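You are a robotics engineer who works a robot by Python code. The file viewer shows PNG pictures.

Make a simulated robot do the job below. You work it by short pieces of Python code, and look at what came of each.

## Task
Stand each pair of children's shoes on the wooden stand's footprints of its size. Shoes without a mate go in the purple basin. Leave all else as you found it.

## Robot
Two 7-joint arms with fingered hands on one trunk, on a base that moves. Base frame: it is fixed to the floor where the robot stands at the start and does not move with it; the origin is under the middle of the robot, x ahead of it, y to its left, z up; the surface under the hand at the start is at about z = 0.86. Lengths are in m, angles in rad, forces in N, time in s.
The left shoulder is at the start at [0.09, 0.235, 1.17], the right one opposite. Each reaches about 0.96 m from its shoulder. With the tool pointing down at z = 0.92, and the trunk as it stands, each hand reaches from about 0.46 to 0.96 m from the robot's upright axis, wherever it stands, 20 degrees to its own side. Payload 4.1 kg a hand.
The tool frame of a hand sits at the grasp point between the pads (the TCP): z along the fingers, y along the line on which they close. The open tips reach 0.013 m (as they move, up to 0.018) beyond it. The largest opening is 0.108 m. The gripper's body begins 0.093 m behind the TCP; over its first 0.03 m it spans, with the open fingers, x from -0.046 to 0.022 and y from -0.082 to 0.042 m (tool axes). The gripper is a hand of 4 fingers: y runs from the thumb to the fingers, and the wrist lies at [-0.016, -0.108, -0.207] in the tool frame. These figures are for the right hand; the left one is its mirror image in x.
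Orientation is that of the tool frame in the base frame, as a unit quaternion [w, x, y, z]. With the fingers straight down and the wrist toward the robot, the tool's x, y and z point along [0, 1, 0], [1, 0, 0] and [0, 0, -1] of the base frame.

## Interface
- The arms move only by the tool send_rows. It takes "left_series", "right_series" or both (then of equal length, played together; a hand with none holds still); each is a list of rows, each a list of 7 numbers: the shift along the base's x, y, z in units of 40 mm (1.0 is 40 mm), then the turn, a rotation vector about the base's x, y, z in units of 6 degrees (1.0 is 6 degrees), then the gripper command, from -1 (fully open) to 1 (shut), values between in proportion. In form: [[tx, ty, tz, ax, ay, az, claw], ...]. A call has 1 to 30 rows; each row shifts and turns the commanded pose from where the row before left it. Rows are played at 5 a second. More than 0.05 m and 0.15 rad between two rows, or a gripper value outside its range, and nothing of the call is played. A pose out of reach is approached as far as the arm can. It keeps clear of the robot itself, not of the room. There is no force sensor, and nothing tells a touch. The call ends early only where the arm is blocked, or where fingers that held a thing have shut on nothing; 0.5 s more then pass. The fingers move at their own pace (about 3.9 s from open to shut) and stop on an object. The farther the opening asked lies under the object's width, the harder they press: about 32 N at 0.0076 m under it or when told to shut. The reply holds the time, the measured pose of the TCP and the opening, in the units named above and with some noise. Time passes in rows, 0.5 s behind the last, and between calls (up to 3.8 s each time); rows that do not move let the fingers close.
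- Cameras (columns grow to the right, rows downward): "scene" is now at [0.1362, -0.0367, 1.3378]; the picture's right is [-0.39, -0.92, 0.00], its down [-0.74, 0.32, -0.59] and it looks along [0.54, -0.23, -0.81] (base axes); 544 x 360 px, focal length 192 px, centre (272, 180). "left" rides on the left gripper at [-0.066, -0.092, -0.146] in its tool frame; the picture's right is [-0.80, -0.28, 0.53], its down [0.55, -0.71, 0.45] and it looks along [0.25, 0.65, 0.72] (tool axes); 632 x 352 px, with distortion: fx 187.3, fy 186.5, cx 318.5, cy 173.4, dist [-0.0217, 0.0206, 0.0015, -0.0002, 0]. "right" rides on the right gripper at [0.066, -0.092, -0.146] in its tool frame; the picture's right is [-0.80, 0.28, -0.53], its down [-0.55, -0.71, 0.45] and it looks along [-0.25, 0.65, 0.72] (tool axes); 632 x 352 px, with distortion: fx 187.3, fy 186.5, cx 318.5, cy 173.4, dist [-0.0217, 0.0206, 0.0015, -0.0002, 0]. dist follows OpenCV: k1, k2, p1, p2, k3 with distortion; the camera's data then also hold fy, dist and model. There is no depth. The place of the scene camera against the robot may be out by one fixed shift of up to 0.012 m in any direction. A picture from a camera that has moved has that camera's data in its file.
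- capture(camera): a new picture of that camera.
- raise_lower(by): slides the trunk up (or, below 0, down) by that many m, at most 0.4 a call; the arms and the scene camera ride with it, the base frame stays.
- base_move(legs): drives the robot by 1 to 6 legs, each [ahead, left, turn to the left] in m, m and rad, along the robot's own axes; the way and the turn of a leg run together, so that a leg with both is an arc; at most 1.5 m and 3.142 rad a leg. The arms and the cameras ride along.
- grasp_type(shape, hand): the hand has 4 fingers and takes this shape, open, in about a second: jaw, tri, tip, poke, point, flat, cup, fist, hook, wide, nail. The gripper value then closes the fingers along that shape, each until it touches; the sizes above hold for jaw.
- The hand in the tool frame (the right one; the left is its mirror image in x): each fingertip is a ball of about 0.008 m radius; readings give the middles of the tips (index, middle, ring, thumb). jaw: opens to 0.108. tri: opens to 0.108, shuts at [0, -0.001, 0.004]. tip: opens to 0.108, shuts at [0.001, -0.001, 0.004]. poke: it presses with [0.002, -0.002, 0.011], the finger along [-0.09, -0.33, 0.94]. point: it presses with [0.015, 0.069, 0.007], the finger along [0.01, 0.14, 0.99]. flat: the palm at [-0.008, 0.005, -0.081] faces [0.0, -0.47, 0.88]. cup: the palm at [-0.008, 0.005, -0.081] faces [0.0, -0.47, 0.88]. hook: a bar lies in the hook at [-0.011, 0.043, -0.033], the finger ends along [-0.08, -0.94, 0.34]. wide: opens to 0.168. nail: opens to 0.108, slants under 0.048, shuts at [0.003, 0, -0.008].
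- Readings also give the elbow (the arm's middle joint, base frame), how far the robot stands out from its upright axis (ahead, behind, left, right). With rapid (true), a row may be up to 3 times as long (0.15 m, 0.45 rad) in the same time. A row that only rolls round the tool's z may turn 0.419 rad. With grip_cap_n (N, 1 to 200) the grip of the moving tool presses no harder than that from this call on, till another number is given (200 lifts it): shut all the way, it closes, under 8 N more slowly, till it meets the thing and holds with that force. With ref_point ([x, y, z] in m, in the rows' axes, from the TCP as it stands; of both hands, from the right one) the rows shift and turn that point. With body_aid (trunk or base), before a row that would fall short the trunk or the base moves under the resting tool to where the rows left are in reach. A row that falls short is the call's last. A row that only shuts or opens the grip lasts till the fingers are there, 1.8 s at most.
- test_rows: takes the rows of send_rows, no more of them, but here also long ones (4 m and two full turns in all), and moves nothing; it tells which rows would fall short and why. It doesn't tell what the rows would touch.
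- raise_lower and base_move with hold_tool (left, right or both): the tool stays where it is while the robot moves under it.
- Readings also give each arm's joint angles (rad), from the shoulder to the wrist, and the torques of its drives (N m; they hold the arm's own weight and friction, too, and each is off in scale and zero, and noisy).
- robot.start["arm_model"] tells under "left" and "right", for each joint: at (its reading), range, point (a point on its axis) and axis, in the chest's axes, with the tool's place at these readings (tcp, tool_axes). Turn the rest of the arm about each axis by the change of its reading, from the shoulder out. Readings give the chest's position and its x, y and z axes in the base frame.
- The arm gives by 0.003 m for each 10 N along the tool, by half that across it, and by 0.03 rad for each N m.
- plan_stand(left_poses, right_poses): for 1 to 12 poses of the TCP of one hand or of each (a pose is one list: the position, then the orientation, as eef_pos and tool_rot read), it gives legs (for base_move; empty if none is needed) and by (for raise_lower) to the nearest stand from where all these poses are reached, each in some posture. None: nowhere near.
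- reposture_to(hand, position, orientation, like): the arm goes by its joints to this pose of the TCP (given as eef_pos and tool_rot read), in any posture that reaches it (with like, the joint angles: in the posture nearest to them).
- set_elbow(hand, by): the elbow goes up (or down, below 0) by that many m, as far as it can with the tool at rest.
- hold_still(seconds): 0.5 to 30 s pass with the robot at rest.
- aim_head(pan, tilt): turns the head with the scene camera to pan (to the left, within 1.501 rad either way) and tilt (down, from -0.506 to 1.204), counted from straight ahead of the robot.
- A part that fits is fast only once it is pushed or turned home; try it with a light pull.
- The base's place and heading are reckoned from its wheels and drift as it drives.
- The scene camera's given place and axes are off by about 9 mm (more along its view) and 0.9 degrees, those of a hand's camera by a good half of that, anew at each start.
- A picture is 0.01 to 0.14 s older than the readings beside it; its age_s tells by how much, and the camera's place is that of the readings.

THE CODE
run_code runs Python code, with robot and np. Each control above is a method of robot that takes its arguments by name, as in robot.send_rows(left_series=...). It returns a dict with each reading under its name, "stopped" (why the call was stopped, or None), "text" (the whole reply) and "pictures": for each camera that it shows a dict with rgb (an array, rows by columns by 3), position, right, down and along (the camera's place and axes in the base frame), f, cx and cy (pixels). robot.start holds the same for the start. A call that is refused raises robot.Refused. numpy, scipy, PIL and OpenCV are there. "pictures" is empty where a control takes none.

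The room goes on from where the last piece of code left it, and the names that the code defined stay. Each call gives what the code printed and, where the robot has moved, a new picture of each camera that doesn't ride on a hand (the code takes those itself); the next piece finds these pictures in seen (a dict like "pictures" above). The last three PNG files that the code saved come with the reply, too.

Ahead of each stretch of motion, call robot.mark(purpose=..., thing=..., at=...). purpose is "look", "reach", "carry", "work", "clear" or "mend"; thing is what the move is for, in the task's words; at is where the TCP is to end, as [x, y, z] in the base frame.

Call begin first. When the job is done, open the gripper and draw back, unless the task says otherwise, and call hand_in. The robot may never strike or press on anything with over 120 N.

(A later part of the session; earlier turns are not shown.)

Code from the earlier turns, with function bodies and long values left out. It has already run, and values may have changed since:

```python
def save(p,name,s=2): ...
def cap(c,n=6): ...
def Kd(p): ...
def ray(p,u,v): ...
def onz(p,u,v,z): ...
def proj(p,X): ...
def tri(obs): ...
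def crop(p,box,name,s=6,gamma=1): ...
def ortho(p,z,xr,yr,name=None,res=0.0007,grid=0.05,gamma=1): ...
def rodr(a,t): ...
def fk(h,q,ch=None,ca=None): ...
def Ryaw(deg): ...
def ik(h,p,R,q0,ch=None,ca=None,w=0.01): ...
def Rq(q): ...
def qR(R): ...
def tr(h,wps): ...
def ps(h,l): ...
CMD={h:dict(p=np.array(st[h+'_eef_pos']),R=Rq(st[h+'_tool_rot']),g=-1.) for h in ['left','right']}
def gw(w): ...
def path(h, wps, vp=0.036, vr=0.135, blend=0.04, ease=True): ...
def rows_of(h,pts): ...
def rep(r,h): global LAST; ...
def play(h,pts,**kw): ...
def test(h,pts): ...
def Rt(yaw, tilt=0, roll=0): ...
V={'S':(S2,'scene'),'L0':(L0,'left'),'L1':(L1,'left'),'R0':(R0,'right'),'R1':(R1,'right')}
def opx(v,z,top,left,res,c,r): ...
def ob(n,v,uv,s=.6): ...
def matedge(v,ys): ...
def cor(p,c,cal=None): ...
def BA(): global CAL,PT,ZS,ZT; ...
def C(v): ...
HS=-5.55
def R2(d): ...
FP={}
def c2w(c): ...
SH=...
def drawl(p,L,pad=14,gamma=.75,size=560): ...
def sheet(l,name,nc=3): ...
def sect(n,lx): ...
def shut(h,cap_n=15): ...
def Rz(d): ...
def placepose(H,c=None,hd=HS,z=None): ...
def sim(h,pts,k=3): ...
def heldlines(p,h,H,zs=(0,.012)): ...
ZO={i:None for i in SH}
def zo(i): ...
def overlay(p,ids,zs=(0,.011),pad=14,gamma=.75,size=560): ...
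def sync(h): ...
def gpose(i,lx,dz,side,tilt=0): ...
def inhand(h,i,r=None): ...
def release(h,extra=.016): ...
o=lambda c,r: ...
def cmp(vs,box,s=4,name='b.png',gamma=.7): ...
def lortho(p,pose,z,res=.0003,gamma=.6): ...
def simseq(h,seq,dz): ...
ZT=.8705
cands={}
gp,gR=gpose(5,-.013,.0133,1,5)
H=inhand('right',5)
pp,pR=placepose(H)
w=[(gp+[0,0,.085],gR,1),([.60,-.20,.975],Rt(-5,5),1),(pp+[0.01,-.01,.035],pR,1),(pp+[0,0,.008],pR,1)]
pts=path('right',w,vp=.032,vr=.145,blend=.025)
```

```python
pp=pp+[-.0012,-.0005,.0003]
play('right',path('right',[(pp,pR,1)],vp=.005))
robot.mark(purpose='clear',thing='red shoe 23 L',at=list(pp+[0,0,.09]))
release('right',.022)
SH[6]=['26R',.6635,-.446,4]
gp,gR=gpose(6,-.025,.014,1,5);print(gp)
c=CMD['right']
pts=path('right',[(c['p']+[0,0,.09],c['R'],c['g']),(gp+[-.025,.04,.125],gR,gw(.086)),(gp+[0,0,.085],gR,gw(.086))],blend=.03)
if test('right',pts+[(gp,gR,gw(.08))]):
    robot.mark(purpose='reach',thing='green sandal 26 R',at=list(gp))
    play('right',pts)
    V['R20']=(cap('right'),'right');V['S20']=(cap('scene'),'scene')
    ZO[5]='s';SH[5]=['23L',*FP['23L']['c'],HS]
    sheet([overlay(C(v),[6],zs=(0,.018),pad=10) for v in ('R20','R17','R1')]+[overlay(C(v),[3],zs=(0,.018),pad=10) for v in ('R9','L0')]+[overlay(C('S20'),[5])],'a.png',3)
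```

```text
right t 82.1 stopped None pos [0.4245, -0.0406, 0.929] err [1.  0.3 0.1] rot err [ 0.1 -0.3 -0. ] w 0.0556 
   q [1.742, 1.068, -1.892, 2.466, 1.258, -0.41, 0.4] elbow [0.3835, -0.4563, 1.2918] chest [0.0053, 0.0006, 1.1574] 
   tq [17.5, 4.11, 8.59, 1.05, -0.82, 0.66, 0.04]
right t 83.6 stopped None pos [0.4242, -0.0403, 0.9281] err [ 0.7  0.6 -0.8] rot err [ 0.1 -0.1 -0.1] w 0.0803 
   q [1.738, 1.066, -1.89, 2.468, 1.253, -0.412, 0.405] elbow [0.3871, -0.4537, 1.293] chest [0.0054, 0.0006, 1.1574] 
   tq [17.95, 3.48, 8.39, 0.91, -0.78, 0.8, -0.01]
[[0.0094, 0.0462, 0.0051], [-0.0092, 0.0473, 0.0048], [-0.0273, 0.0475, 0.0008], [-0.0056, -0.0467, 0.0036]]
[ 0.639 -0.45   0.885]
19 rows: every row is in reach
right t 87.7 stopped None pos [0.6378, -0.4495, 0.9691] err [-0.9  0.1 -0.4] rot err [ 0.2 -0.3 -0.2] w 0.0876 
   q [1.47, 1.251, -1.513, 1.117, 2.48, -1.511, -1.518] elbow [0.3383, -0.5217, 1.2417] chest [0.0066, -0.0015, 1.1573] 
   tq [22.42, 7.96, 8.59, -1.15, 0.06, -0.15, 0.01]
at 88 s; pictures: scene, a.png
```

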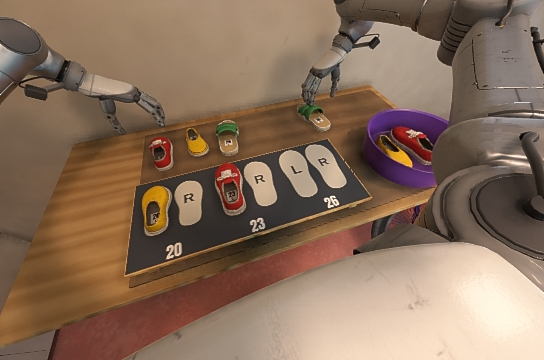

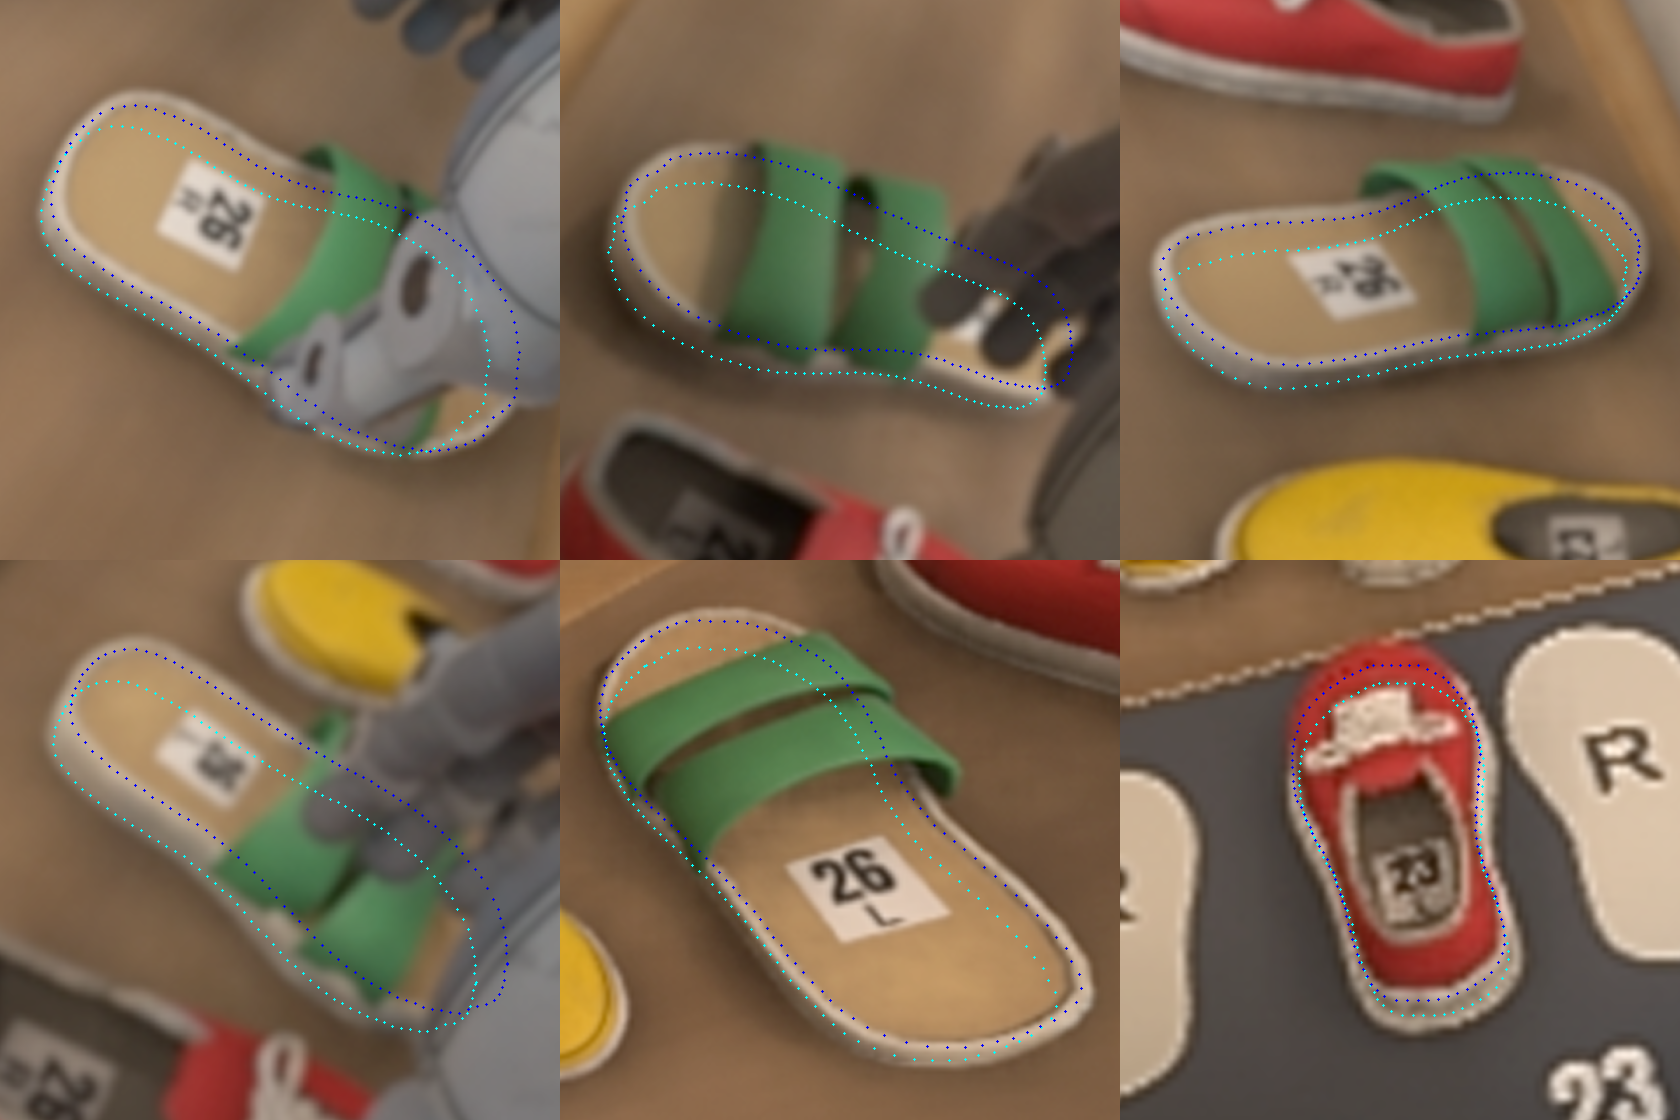

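```python
SH[6]=['26R',.664,-.4455,3.5]
gp,gR=gpose(6,-.027,.014,1,5)
play('right',path('right',[(gp,gR,gw(.082))],vp=.024))
shut('right',14);H=inhand('right',6)
V['R21']=(cap('right'),'right');V['S21']=(cap('scene'),'scene')
sheet([drawl(C(v),heldlines(C(v),'right',H,(0,.018))[:2],size=700,pad=15,gamma=.65) for v in ('R21','S21')],'a.png',2)
pp,pR=placepose(H);print(pp)
w=[(gp+[0,0,.085],gR,1),(pp+[0.012,-.006,.035],pR,1),(pp+[0,0,.008],pR,1)]
pts=path('right',w,vp=.03,blend=.02);test('right',pts+[(pp,pR,1)]);sim('right',pts,4)
```

```text
right t 89.4 stopped None pos [0.6364, -0.4498, 0.884] err [-0.8 -0.9 -0.5] rot err [ 0.3 -0.1  0. ] w 0.0831 
   q [1.346, 1.19, -1.527, 1.087, 2.471, -1.403, -1.606] elbow [0.3537, -0.5192, 1.1987] chest [0.0065, -0.0014, 1.1571] 
   tq [21.98, 10.33, 8.48, -1.45, 0.14, -0.14, -0.07]
right t 91.8 stopped None pos [0.6371, -0.4491, 0.8836] err [-0.1 -0.2 -0.9] rot err [ 0.  -0.1 -0.4] w 0.0624 
   q [1.347, 1.194, -1.527, 1.093, 2.471, -1.4, -1.597] elbow [0.3477, -0.5171, 1.2026] chest [0.0067, -0.0016, 1.1571] 
   tq [23.11, 9.92, 8.87, -1.13, 0.34, -0.3, -0.02]
[[0.0085, 0.0384, 0.004], [-0.0084, 0.0424, 0.0037], [-0.0274, 0.0452, 0.0011], [-0.0037, -0.0385, 0.0032]]
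[ 0.382 -0.325  0.929]
16 rows: every row is in reach
0 [ 0.637 -0.449  0.895] [ 1.357  1.186 -1.526  1.074  2.469 -1.424 -1.595] 0.0 elbow [ 0.354 -0.515  1.203]
4 [ 0.606 -0.434  0.969] [ 1.474  1.35  -1.536  1.331  2.485 -1.402 -1.434] 0.0 elbow [ 0.311 -0.542  1.251]
8 [ 0.499 -0.382  0.966] [ 1.506  1.626 -1.582  1.905  2.437 -1.115 -1.192] 0.0 elbow [ 0.217 -0.583  1.276]
12 [ 0.395 -0.332  0.958] [ 1.511  1.836 -1.609  2.349  2.307 -0.894 -0.95 ] 0.0 elbow [ 0.139 -0.599  1.286]
14 [ 0.382 -0.325  0.937] [ 1.474  1.837 -1.641  2.402  2.249 -0.824 -0.935] 0.0 elbow [ 0.138 -0.6    1.283]
at 92 s; pictures: scene, a.png
```

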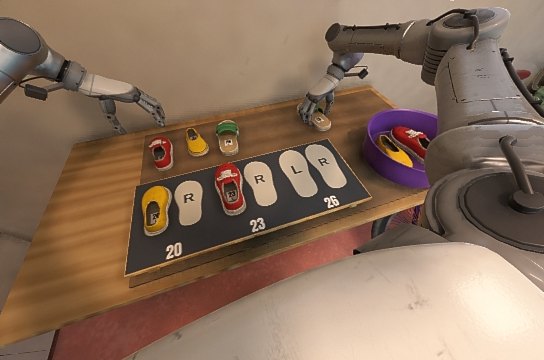

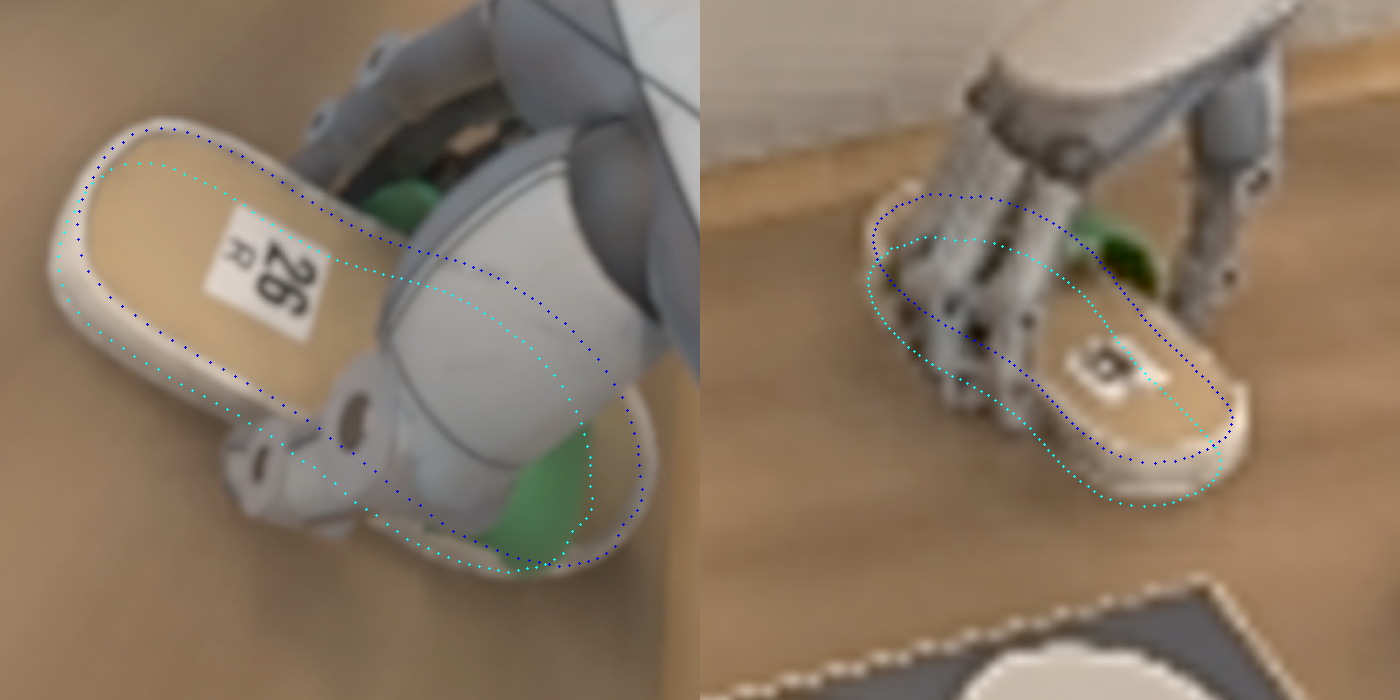

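```python
robot.mark(purpose='carry',thing='green sandal 26 R',at=list(pp))
play('right',pts);print(LAST['right_fingertips'])
V['R22']=(cap('right'),'right');V['S22']=(cap('scene'),'scene');cmp(['R21','R22'],(200,130,400,310))
sheet([drawl(C(v),heldlines(C(v),'right',H,(0,.018)),size=700,pad=15,gamma=.8) for v in ('R22','S22')],'a.png',2)
```

```text
right t 96.1 stopped None pos [0.3826, -0.3244, 0.9363] err [ 0.9  1.1 -0.3] rot err [ 0.  -0.2 -0.4] w 0.062 
   q [1.429, 1.843, -1.588, 2.414, 2.238, -0.817, -0.918] elbow [0.133, -0.6006, 1.2818] chest [0.0048, -0.0007, 1.1569] 
   tq [9.41, 4.37, 8.91, -0.27, -0.13, 0.47, -0.02]
[[0.0085, 0.0384, 0.004], [-0.0084, 0.0424, 0.0037], [-0.0274, 0.0452, 0.0011], [-0.0037, -0.0385, 0.0032]]
at 96 s; pictures: scene, b.png, a.png
```

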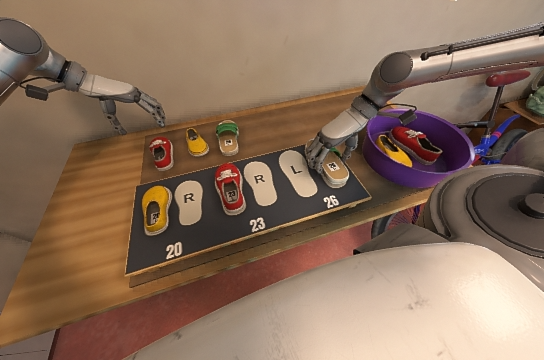

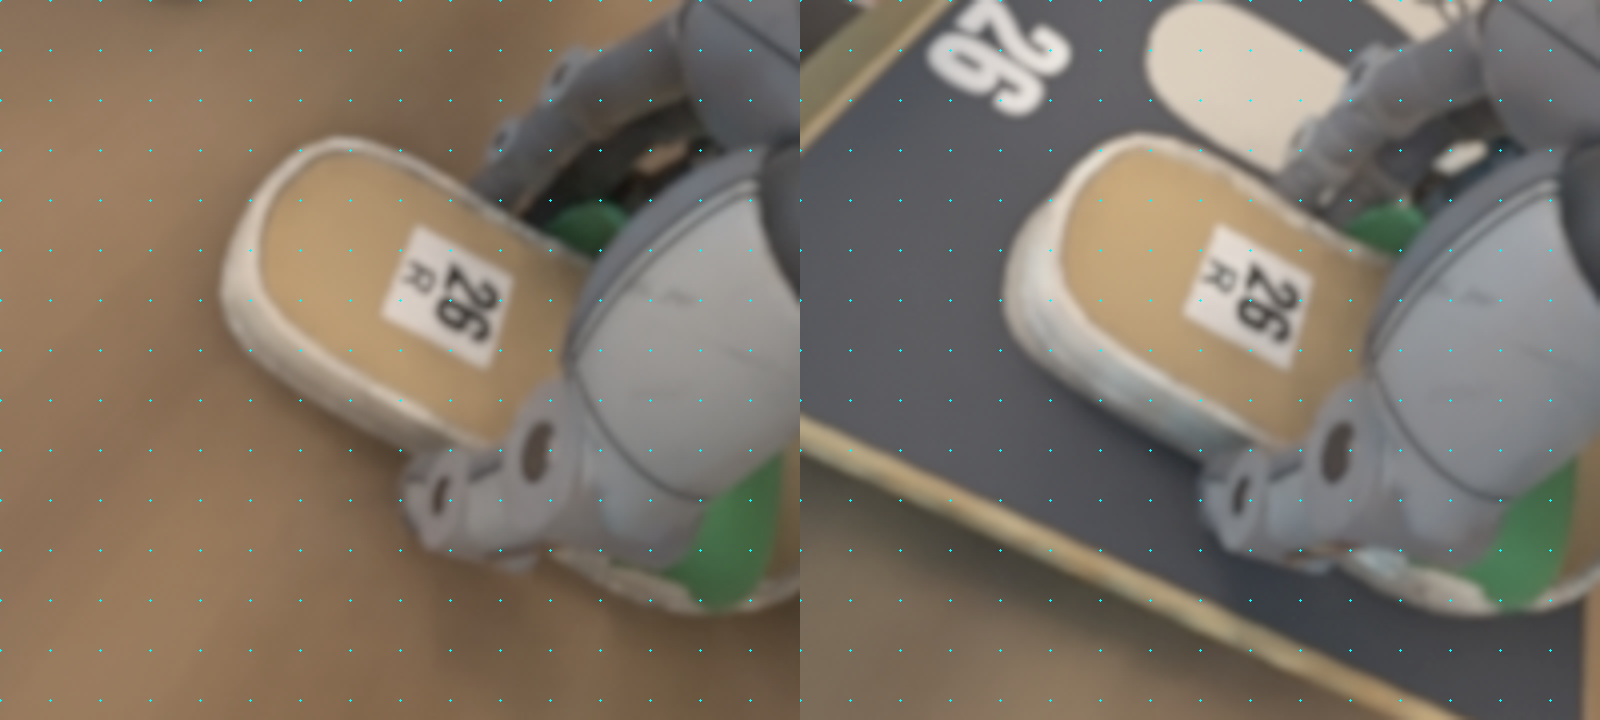

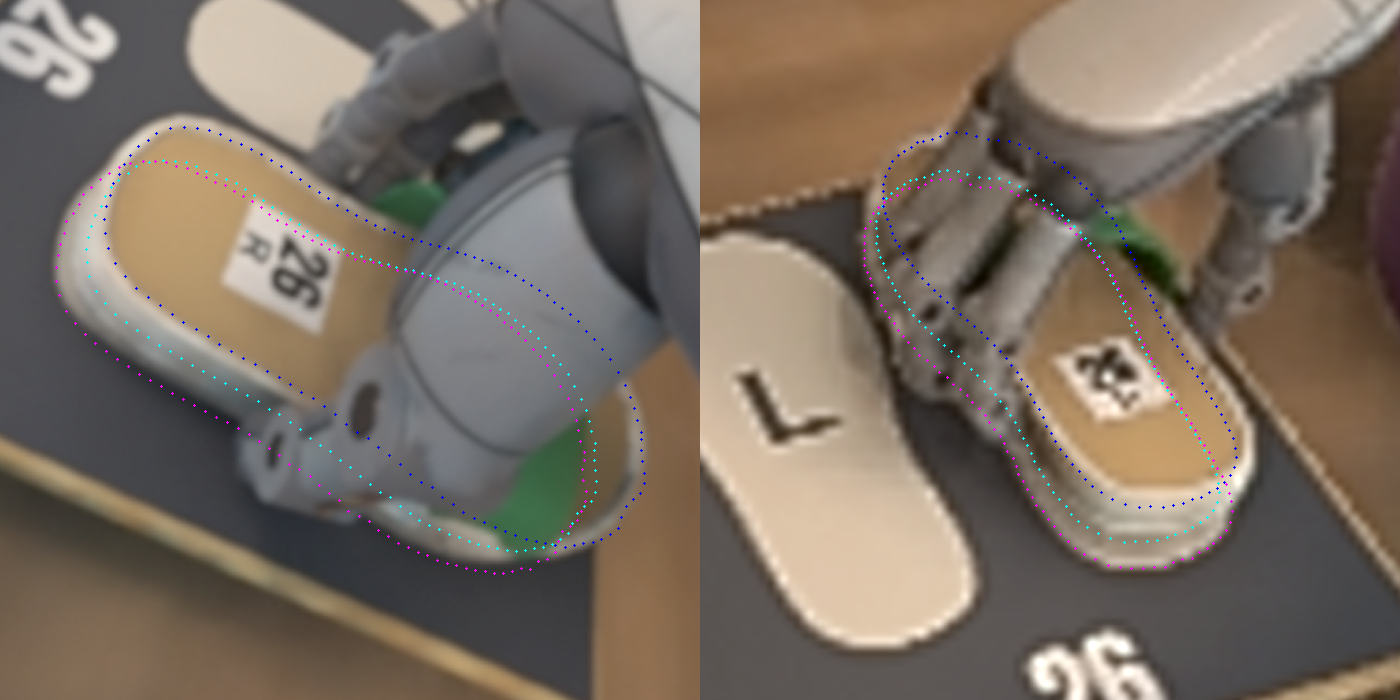

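```python
pp=pp+[-.001,-.0005,.0003]
play('right',path('right',[(pp,pR,1)],vp=.005))
robot.mark(purpose='clear',thing='green sandal 26 R',at=list(pp+[0,0,.09]))
release('right',.027)
SH[3]=['26L',.688,-.101,-11]
gp,gR=gpose(3,-.036,.0145,1,5);print(gp)
c=CMD['right']
pts=path('right',[(c['p']+[0,0,.09],c['R'],c['g']),(gp+[-.035,-.03,.125],gR,gw(.084)),(gp+[0,0,.08],gR,gw(.084))],blend=.03)
if test('right',pts+[(gp,gR,gw(.08))]):
    robot.mark(purpose='reach',thing='green sandal 26 L',at=list(gp))
    play('right',pts)
    V['R23']=(cap('right'),'right');V['S23']=(cap('scene'),'scene')
    ZO[6]='s';SH[6]=['26R',*FP['26R']['c'],HS]
    sheet([overlay(C(v),[3],zs=(0,.018),pad=10) for v in ('R23','L0')]+[overlay(C('S23'),[6],zs=(0,.018))],'a.png',3)
```

```text
right t 97.7 stopped None pos [0.3803, -0.3253, 0.9288] err [-0.4  0.7 -0.1] rot err [ 0.  -0.2 -0.4] w 0.062 
   q [1.414, 1.841, -1.597, 2.419, 2.22, -0.799, -0.923] elbow [0.1349, -0.6021, 1.2789] chest [0.0047, -0.0007, 1.1569] 
   tq [9.35, 4.73, 8.35, 0.13, -0.01, 0.27, 0.02]
right t 99.4 stopped None pos [0.3803, -0.3257, 0.9288] err [-0.4  0.3 -0.1] rot err [ 0.2 -0.2 -0.4] w 0.0894 
   q [1.414, 1.841, -1.597, 2.417, 2.222, -0.799, -0.925] elbow [0.1349, -0.6021, 1.2789] chest [0.0047, -0.0006, 1.1569] 
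   tq [9.46, 4.2, 8.4, 0.33, -0.1, 0.32, -0.01]
[[0.0077, 0.0523, 0.0037], [-0.0102, 0.0525, 0.0043], [-0.0281, 0.0548, 0.0014], [-0.0066, -0.0525, 0.003]]
[ 0.653 -0.093  0.885]
16 rows: every row is in reach
right t 103.5 stopped None pos [0.6508, -0.0933, 0.9649] err [-2.1 -0.3 -0.1] rot err [-0.2 -0.3 -0.1] w 0.085 
   q [1.627, 0.963, -1.55, 1.691, 2.161, -0.805, -0.52] elbow [0.411, -0.4288, 1.2587] chest [0.0059, 0.0002, 1.1554] 
   tq [23.43, 6.78, 10.97, -1.42, -0.35, 0.52, -0.08]
at 104 s; pictures: scene, a.png
```

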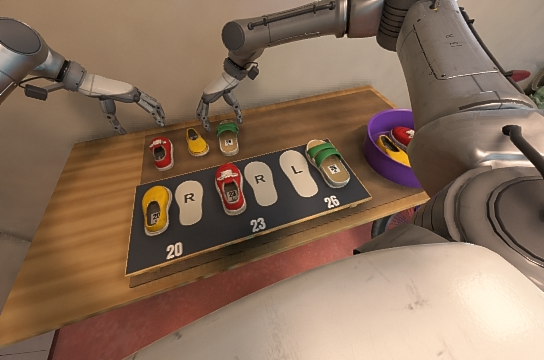

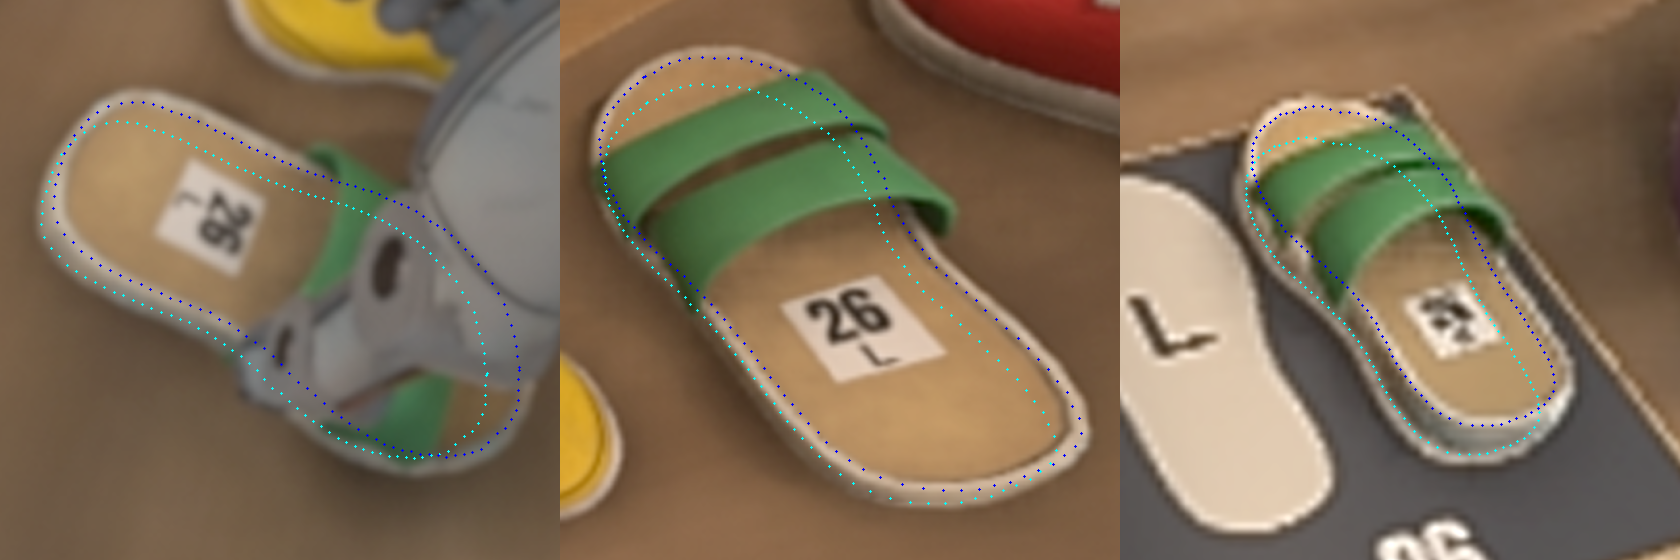

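```python
SH[3]=['26L',.6885,-.1015,-11.3]
gp,gR=gpose(3,-.035,.0145,1,5)
play('right',path('right',[(gp,gR,gw(.078))],vp=.024))
shut('right',15);H=inhand('right',3)
V['R24']=(cap('right'),'right')
assert .056<LAST['right_grip_width']<.068
pp,pR=placepose(H);print(pp)
w=[(gp+[0,0,.09],gR,1),(pp+[0.012,.022,.04],pR,1),(pp+[0,.002,.009],pR,1)]
pts=path('right',w,vp=.03,blend=.02)
if test('right',pts+[(pp,pR,1)]):
    robot.mark(purpose='carry',thing='green sandal 26 L',at=list(pp))
    play('right',pts);print(LAST['right_fingertips'])
    V['R25']=(cap('right'),'right');V['S25']=(cap('scene'),'scene');cmp(['R24','R25'],(200,130,400,340))
    sheet([drawl(C(v),heldlines(C(v),'right',H,(0,.018)),size=700,pad=20,gamma=.8) for v in ('R25','S25')],'a.png',2)
```

```text
right t 105.2 stopped None pos [0.655, -0.0921, 0.8848] err [ 0.6  1.3 -0.2] rot err [-0.2 -0.3  0.2] w 0.0801 
   q [1.529, 0.904, -1.609, 1.655, 2.112, -0.7, -0.574] elbow [0.4261, -0.4207, 1.217] chest [0.0058, 0.0001, 1.1555] 
   tq [24.3, 6.8, 10.93, -0.71, -0.43, 0.59, -0.03]
right t 106.9 stopped None pos [0.6553, -0.0921, 0.8851] err [0.9 1.3 0.1] rot err [-0.3 -0.2  0. ] w 0.0601 
   q [1.529, 0.904, -1.611, 1.656, 2.11, -0.7, -0.572] elbow [0.4261, -0.4207, 1.217] chest [0.0059, 0.0002, 1.1555] 
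   tq [24.86, 6.12, 10.3, -0.66, -0.36, 0.56, -0.01]
[[0.0092, 0.0357, 0.0044], [-0.0103, 0.0393, 0.004], [-0.0268, 0.0413, 0.0005], [-0.0044, -0.0409, 0.0023]]
[ 0.384 -0.232  0.93 ]
17 rows: every row is in reach
right t 111.7 stopped None pos [0.3844, -0.229, 0.9392] err [0.4 0.7 0.1] rot err [-0.  -0.2 -0.5] w 0.0599 
   q [2.243, 1.47, -2.482, 2.524, 2.222, -0.382, -0.759] elbow [0.2366, -0.535, 1.3737] chest [0.0049, -0.0013, 1.1582] 
   tq [12.55, -4.15, 7.14, -0.09, -0.32, 0.56, -0.04]
[[0.0092, 0.0357, 0.0044], [-0.0094, 0.039, 0.0048], [-0.0268, 0.0413, 0.0005], [-0.0044, -0.0409, 0.0023]]
at 112 s; pictures: scene, b.png, a.png
```

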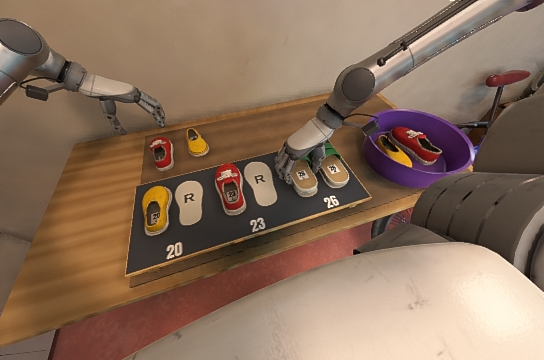

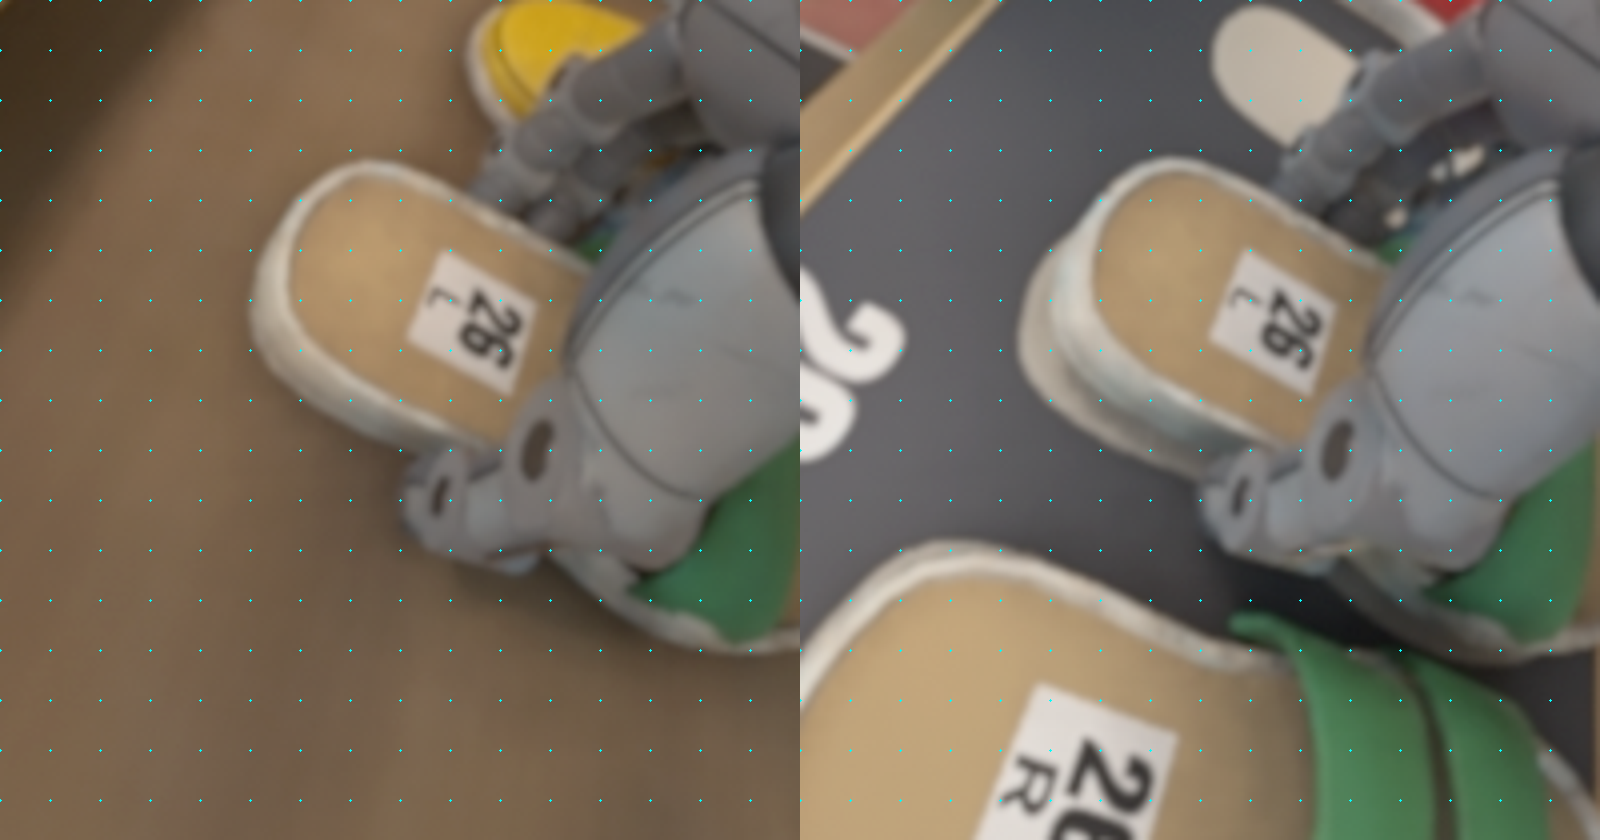

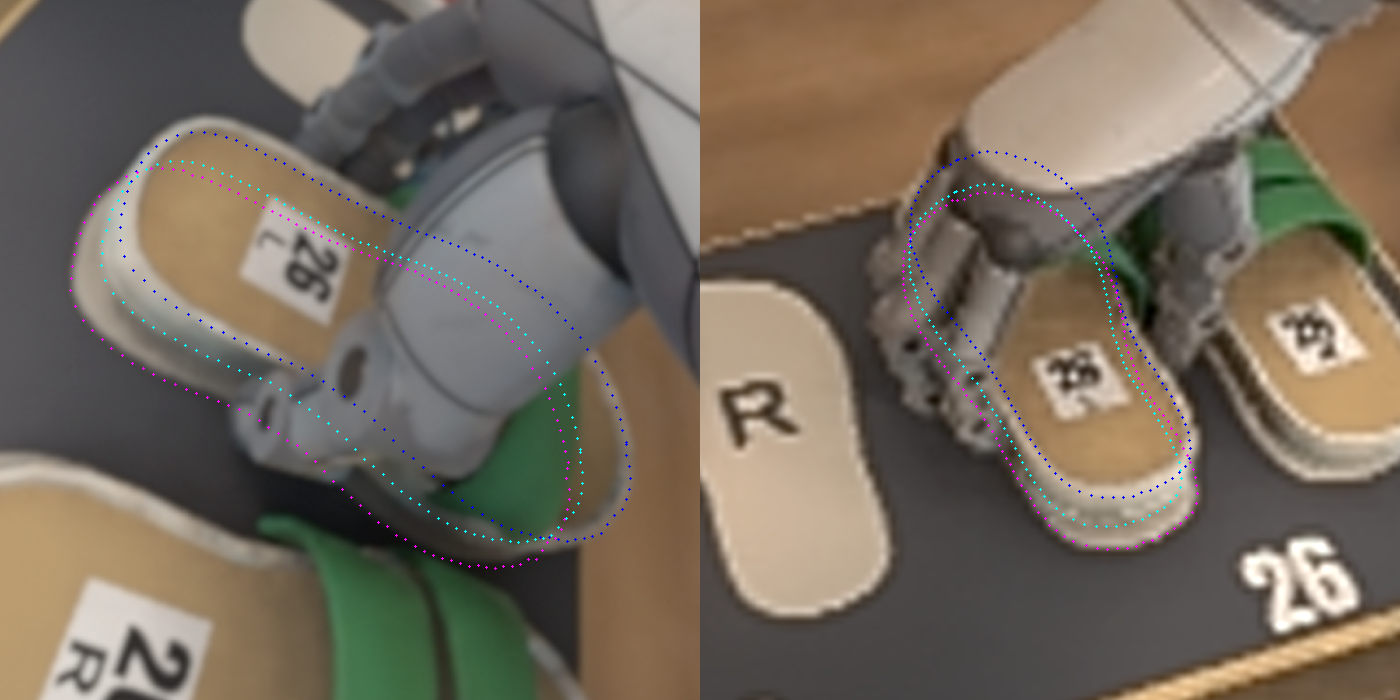

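```python
pp=pp+[-.0008,-.0005,0]
play('right',path('right',[(pp,pR,1)],vp=.005))
park=np.array([.50,-.42,1.07])
robot.mark(purpose='clear',thing='green sandal 26 L',at=list(park))
release('right',.015)
c=CMD['right']
pts=path('right',[(c['p']+[0,0,.09],c['R'],c['g']),(park,Rt(70,0),-1)],blend=.025,vp=.03)
if test('right',pts): play('right',pts)
V['S26']=(cap('scene'),'scene');V['L2']=(cap('left'),'left')
ZO[3]='s';SH[3]=['26L',*FP['26L']['c'],HS]
SH[1]=['23R',.7045,.128,0];SH[2]=['20R',.705,.014,188]
sheet([overlay(C(v),[1],zs=(0,.012),pad=10) for v in ('L2','L0')]+[overlay(C('S26'),[3,6],zs=(0,.018))]+[overlay(C(v),[2],zs=(0,.007),pad=10) for v in ('L2','L0','R23')],'a.png',3)
```

```text
right t 112.6 stopped None pos [0.384, -0.233, 0.9317] err [ 0.8 -0.8  1.6] rot err [ 0.1 -0.2 -0.5] w 0.0599 
   q [2.217, 1.464, -2.489, 2.522, 2.203, -0.363, -0.768] elbow [0.2373, -0.5387, 1.3719] chest [0.0048, -0.0014, 1.1583] 
   tq [13.18, -3.87, 6.88, 0.36, -0.39, 0.61, 0.0]
right t 114.1 stopped None pos [0.3837, -0.2329, 0.9313] err [ 0.5 -0.7  1.2] rot err [-0.1 -0.3 -0.3] w 0.0765 
   q [2.218, 1.463, -2.492, 2.522, 2.199, -0.36, -0.766] elbow [0.2387, -0.5321, 1.3686] chest [0.0048, -0.0014, 1.1583] 
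   tq [12.18, -4.08, 6.95, -0.18, -0.18, 0.4, -0.05]
[[0.0086, 0.0449, 0.0042], [-0.0091, 0.0445, 0.005], [-0.0284, 0.0457, -0.0002], [-0.0053, -0.046, 0.0029]]
13 rows: every row is in reach
right t 117.4 stopped None pos [0.4998, -0.4199, 1.0701] err [-0.2  0.1  0.1] rot err [-0.1 -0.1 -0. ] w 0.1054 
   q [2.168, 1.808, -2.07, 1.953, 2.407, -1.079, -0.92] elbow [0.139, -0.5868, 1.3169] chest [0.0042, -0.0017, 1.1564] 
   tq [12.08, -7.18, 10.25, -1.65, -0.23, 0.5, 0.02]
at 117 s; pictures: scene, a.png
```

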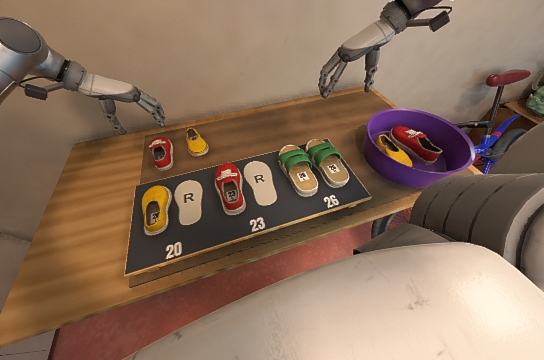

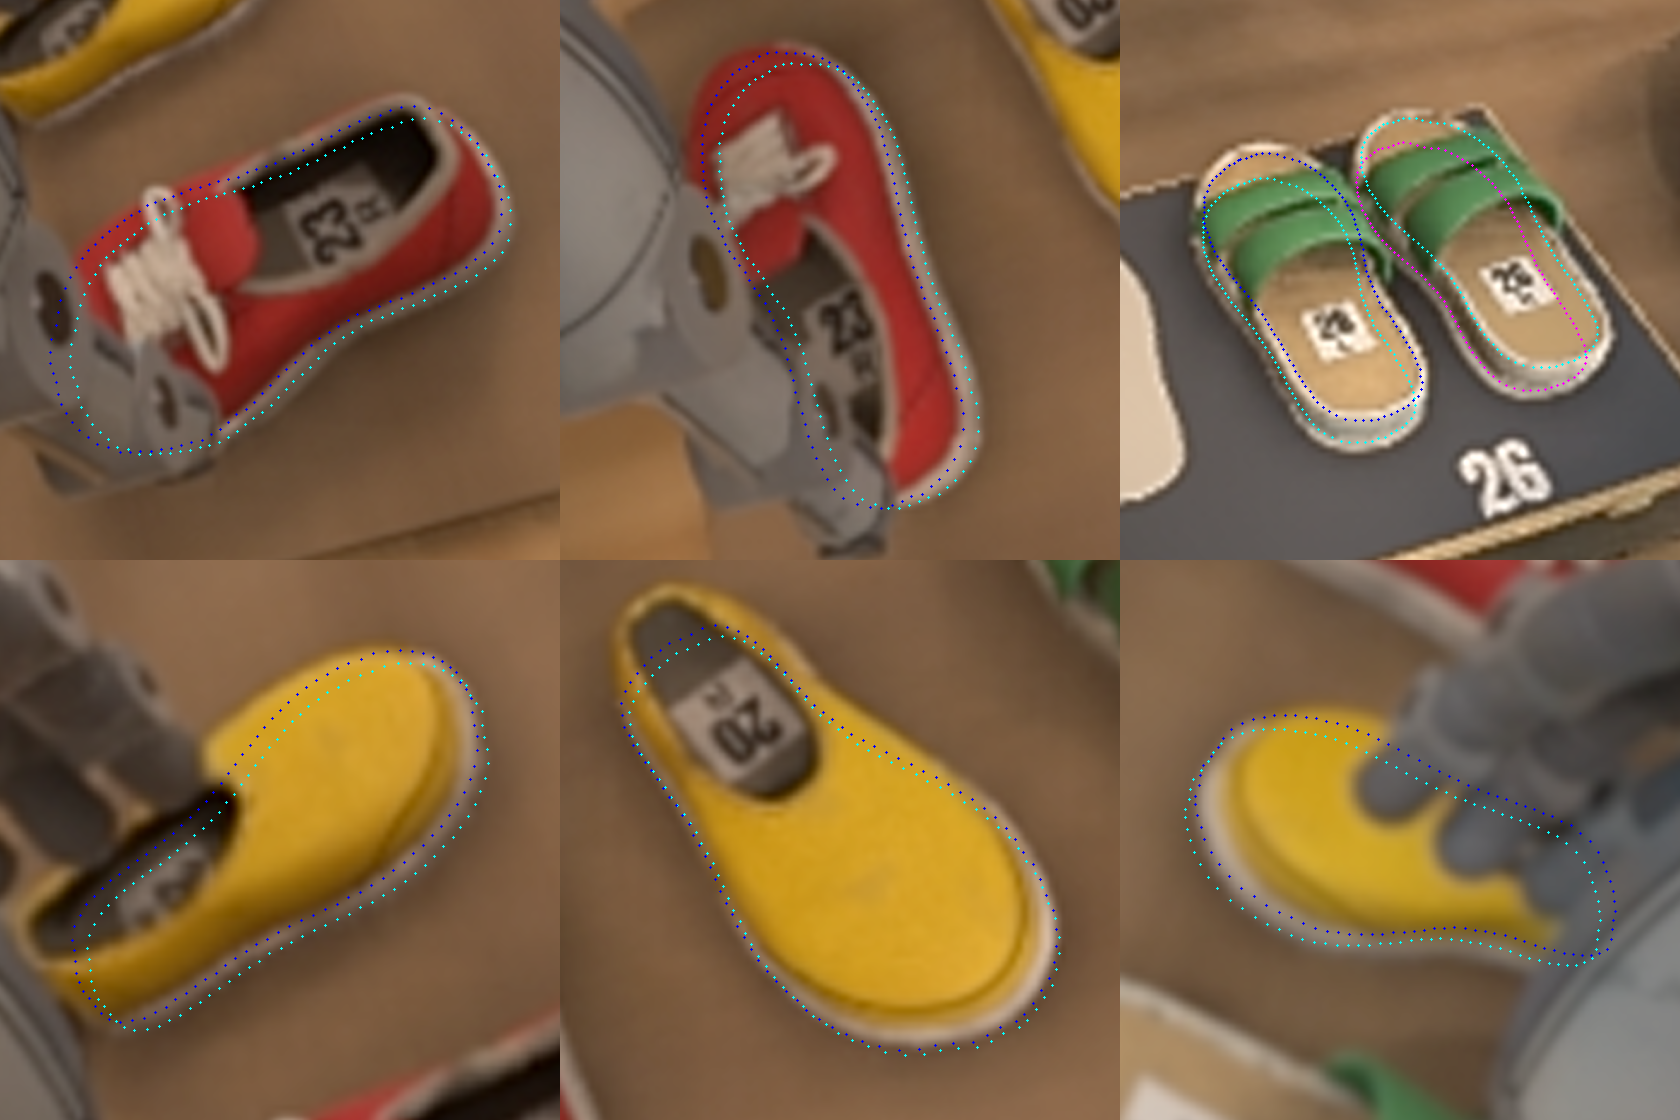

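```python
sync('left')
SH[1]=['23R',.704,.1275,0]
gp,gR=gpose(1,-.017,.0133,-1,-5);print(gp,(np.array(LAST['left_fingertips'])@gR.T+gp)[:,2]-ZT)
robot.mark(purpose='reach',thing='red shoe 23 R',at=list(gp))
play('left',path('left',[(gp+[0,0,.06],gR,gw(.082)),(gp,gR,gw(.074))],vp=.026));print(LAST['left_fingertips'])
shut('left',8);H=inhand('left',1)
V['L3']=(cap('left'),'left');V['S27']=(cap('scene'),'scene')
sheet([drawl(C(v),heldlines(C(v),'left',H,(0,.012))[:2],size=700,pad=15,gamma=.65) for v in ('L3','S27')],'a.png',2)
pp,pR=placepose(H);print(pp)
w=[(gp+[0,0,.085],gR,1),([.57,-.10,.985],pR,1),(pp+[0.008,-.008,.05],pR,1),(pp+[0,-.002,.009],pR,1)]
pts=path('left',w,vp=.03,blend=.02);test('left',pts+[(pp,pR,1)]);sim('left',pts,4)
```

```text
[0.687 0.126 0.884] [0.009 0.009 0.011 0.009]
left t 119.3 stopped None pos [0.6876, 0.1258, 0.8845] err [ 0.6 -0.   0.7] rot err [ 0.1  0.  -0.3] w 0.0751 
   q [1.077, 0.696, -0.784, 1.405, 1.719, -1.393, -0.768] elbow [0.4204, 0.3994, 1.0592] chest [0.0041, -0.0017, 1.1564] 
   tq [24.87, 6.17, 10.43, 1.1, -0.13, 0.81, -0.06]
[[-0.0098, 0.0457, 0.004], [0.01, 0.0455, 0.0044], [0.0272, 0.0457, 0.0002], [0.0043, -0.0442, 0.0032]]
left t 121.2 stopped None pos [0.6881, 0.1258, 0.8847] err [ 1.1 -0.   0.9] rot err [ 0.1 -0.1 -0.3] w 0.0541 
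   q [1.079, 0.695, -0.784, 1.403, 1.719, -1.393, -0.77] elbow [0.4191, 0.4041, 1.0634] chest [0.0041, -0.0019, 1.1564] 
   tq [24.67, 6.33, 10.25, 1.39, -0.24, 0.6, -0.07]
[[-0.0096, 0.0311, 0.0037], [0.01, 0.0329, 0.0043], [0.027, 0.0341, -0.0002], [0.0043, -0.0401, 0.0027]]
[ 0.413 -0.126  0.93 ]
21 rows: every row is in reach
0 [0.687 0.126 0.894] [ 1.092  0.691 -0.781  1.385  1.725 -1.402 -0.767] 0.0 elbow [0.421 0.399 1.064]
4 [0.671 0.094 0.971] [ 1.184  0.707 -0.756  1.483  1.769 -1.451 -0.621] 0.0 elbow [0.432 0.395 1.099]
8 [ 0.616 -0.011  0.979] [ 1.218  0.595 -0.815  1.649  1.695 -1.379 -0.403] 0.0 elbow [0.448 0.352 1.093]
12 [ 0.552 -0.104  0.984] [ 1.263  0.463 -0.882  1.763  1.602 -1.322 -0.197] 0.0 elbow [0.46 0.3  1.09]
16 [ 0.437 -0.13   0.98 ] [ 1.219  0.442 -0.945  2.105  1.441 -1.29   0.149] 0.0 elbow [0.456 0.296 1.069]
19 [ 0.413 -0.128  0.939] [ 1.141  0.438 -1.016  2.171  1.331 -1.262  0.183] 0.0 elbow [0.445 0.303 1.038]
at 121 s; pictures: scene, a.png
```

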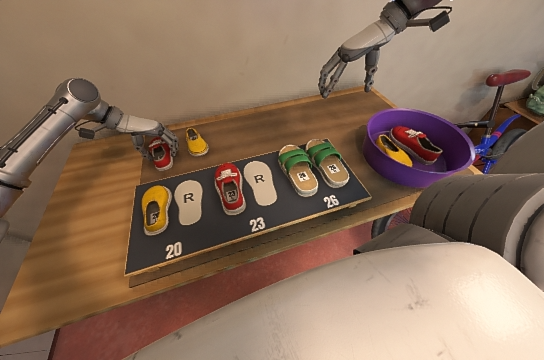

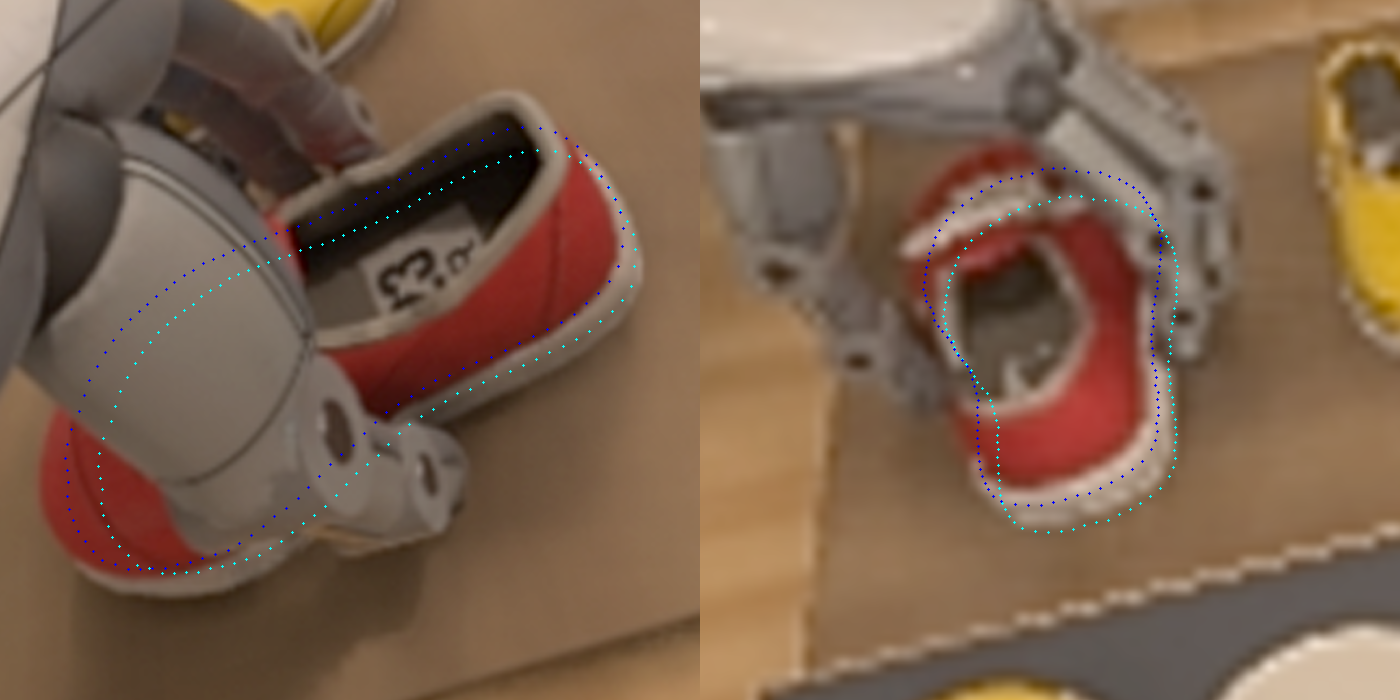

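```python
SH[1]=['23R',.7045,.1295,0.3];H=inhand('left',1);pp,pR=placepose(H)
w=[(gp+[0,0,.09],gR,1),([.55,-.075,1.005],pR,1),(pp+[0.004,-.003,.072],pR,1),(pp+[0,-.001,.009],pR,1)]
pts=path('left',w,vp=.03,blend=.02)
if test('left',pts+[(pp,pR,1)]):
    robot.mark(purpose='carry',thing='red shoe 23 R',at=list(pp))
    play('left',pts);print(LAST['left_fingertips'])
    V['L4']=(cap('left'),'left');V['S28']=(cap('scene'),'scene');cmp(['L3','L4'],(235,130,435,340))
    sheet([drawl(C(v),heldlines(C(v),'left',H,(0,.012)),size=700,pad=20,gamma=.7) for v in ('L4','S28')],'a.png',2)
```

```text
22 rows: every row is in reach
left t 125.9 stopped None pos [0.4111, -0.129, 0.9375] err [-1.3 -0.1 -1.2] rot err [-0.3  0.   0. ] w 0.0538 
   q [1.159, 0.454, -1.04, 2.189, 1.33, -1.229, 0.197] elbow [0.4481, 0.3078, 1.0447] chest [0.0043, -0.0024, 1.1559] 
   tq [20.22, 2.19, 10.94, 0.23, -0.8, 1.23, -0.07]
[[-0.0096, 0.0311, 0.0037], [0.01, 0.0329, 0.0043], [0.027, 0.0341, -0.0002], [0.0043, -0.0401, 0.0027]]
at 126 s; pictures: scene, b.png, a.png
```

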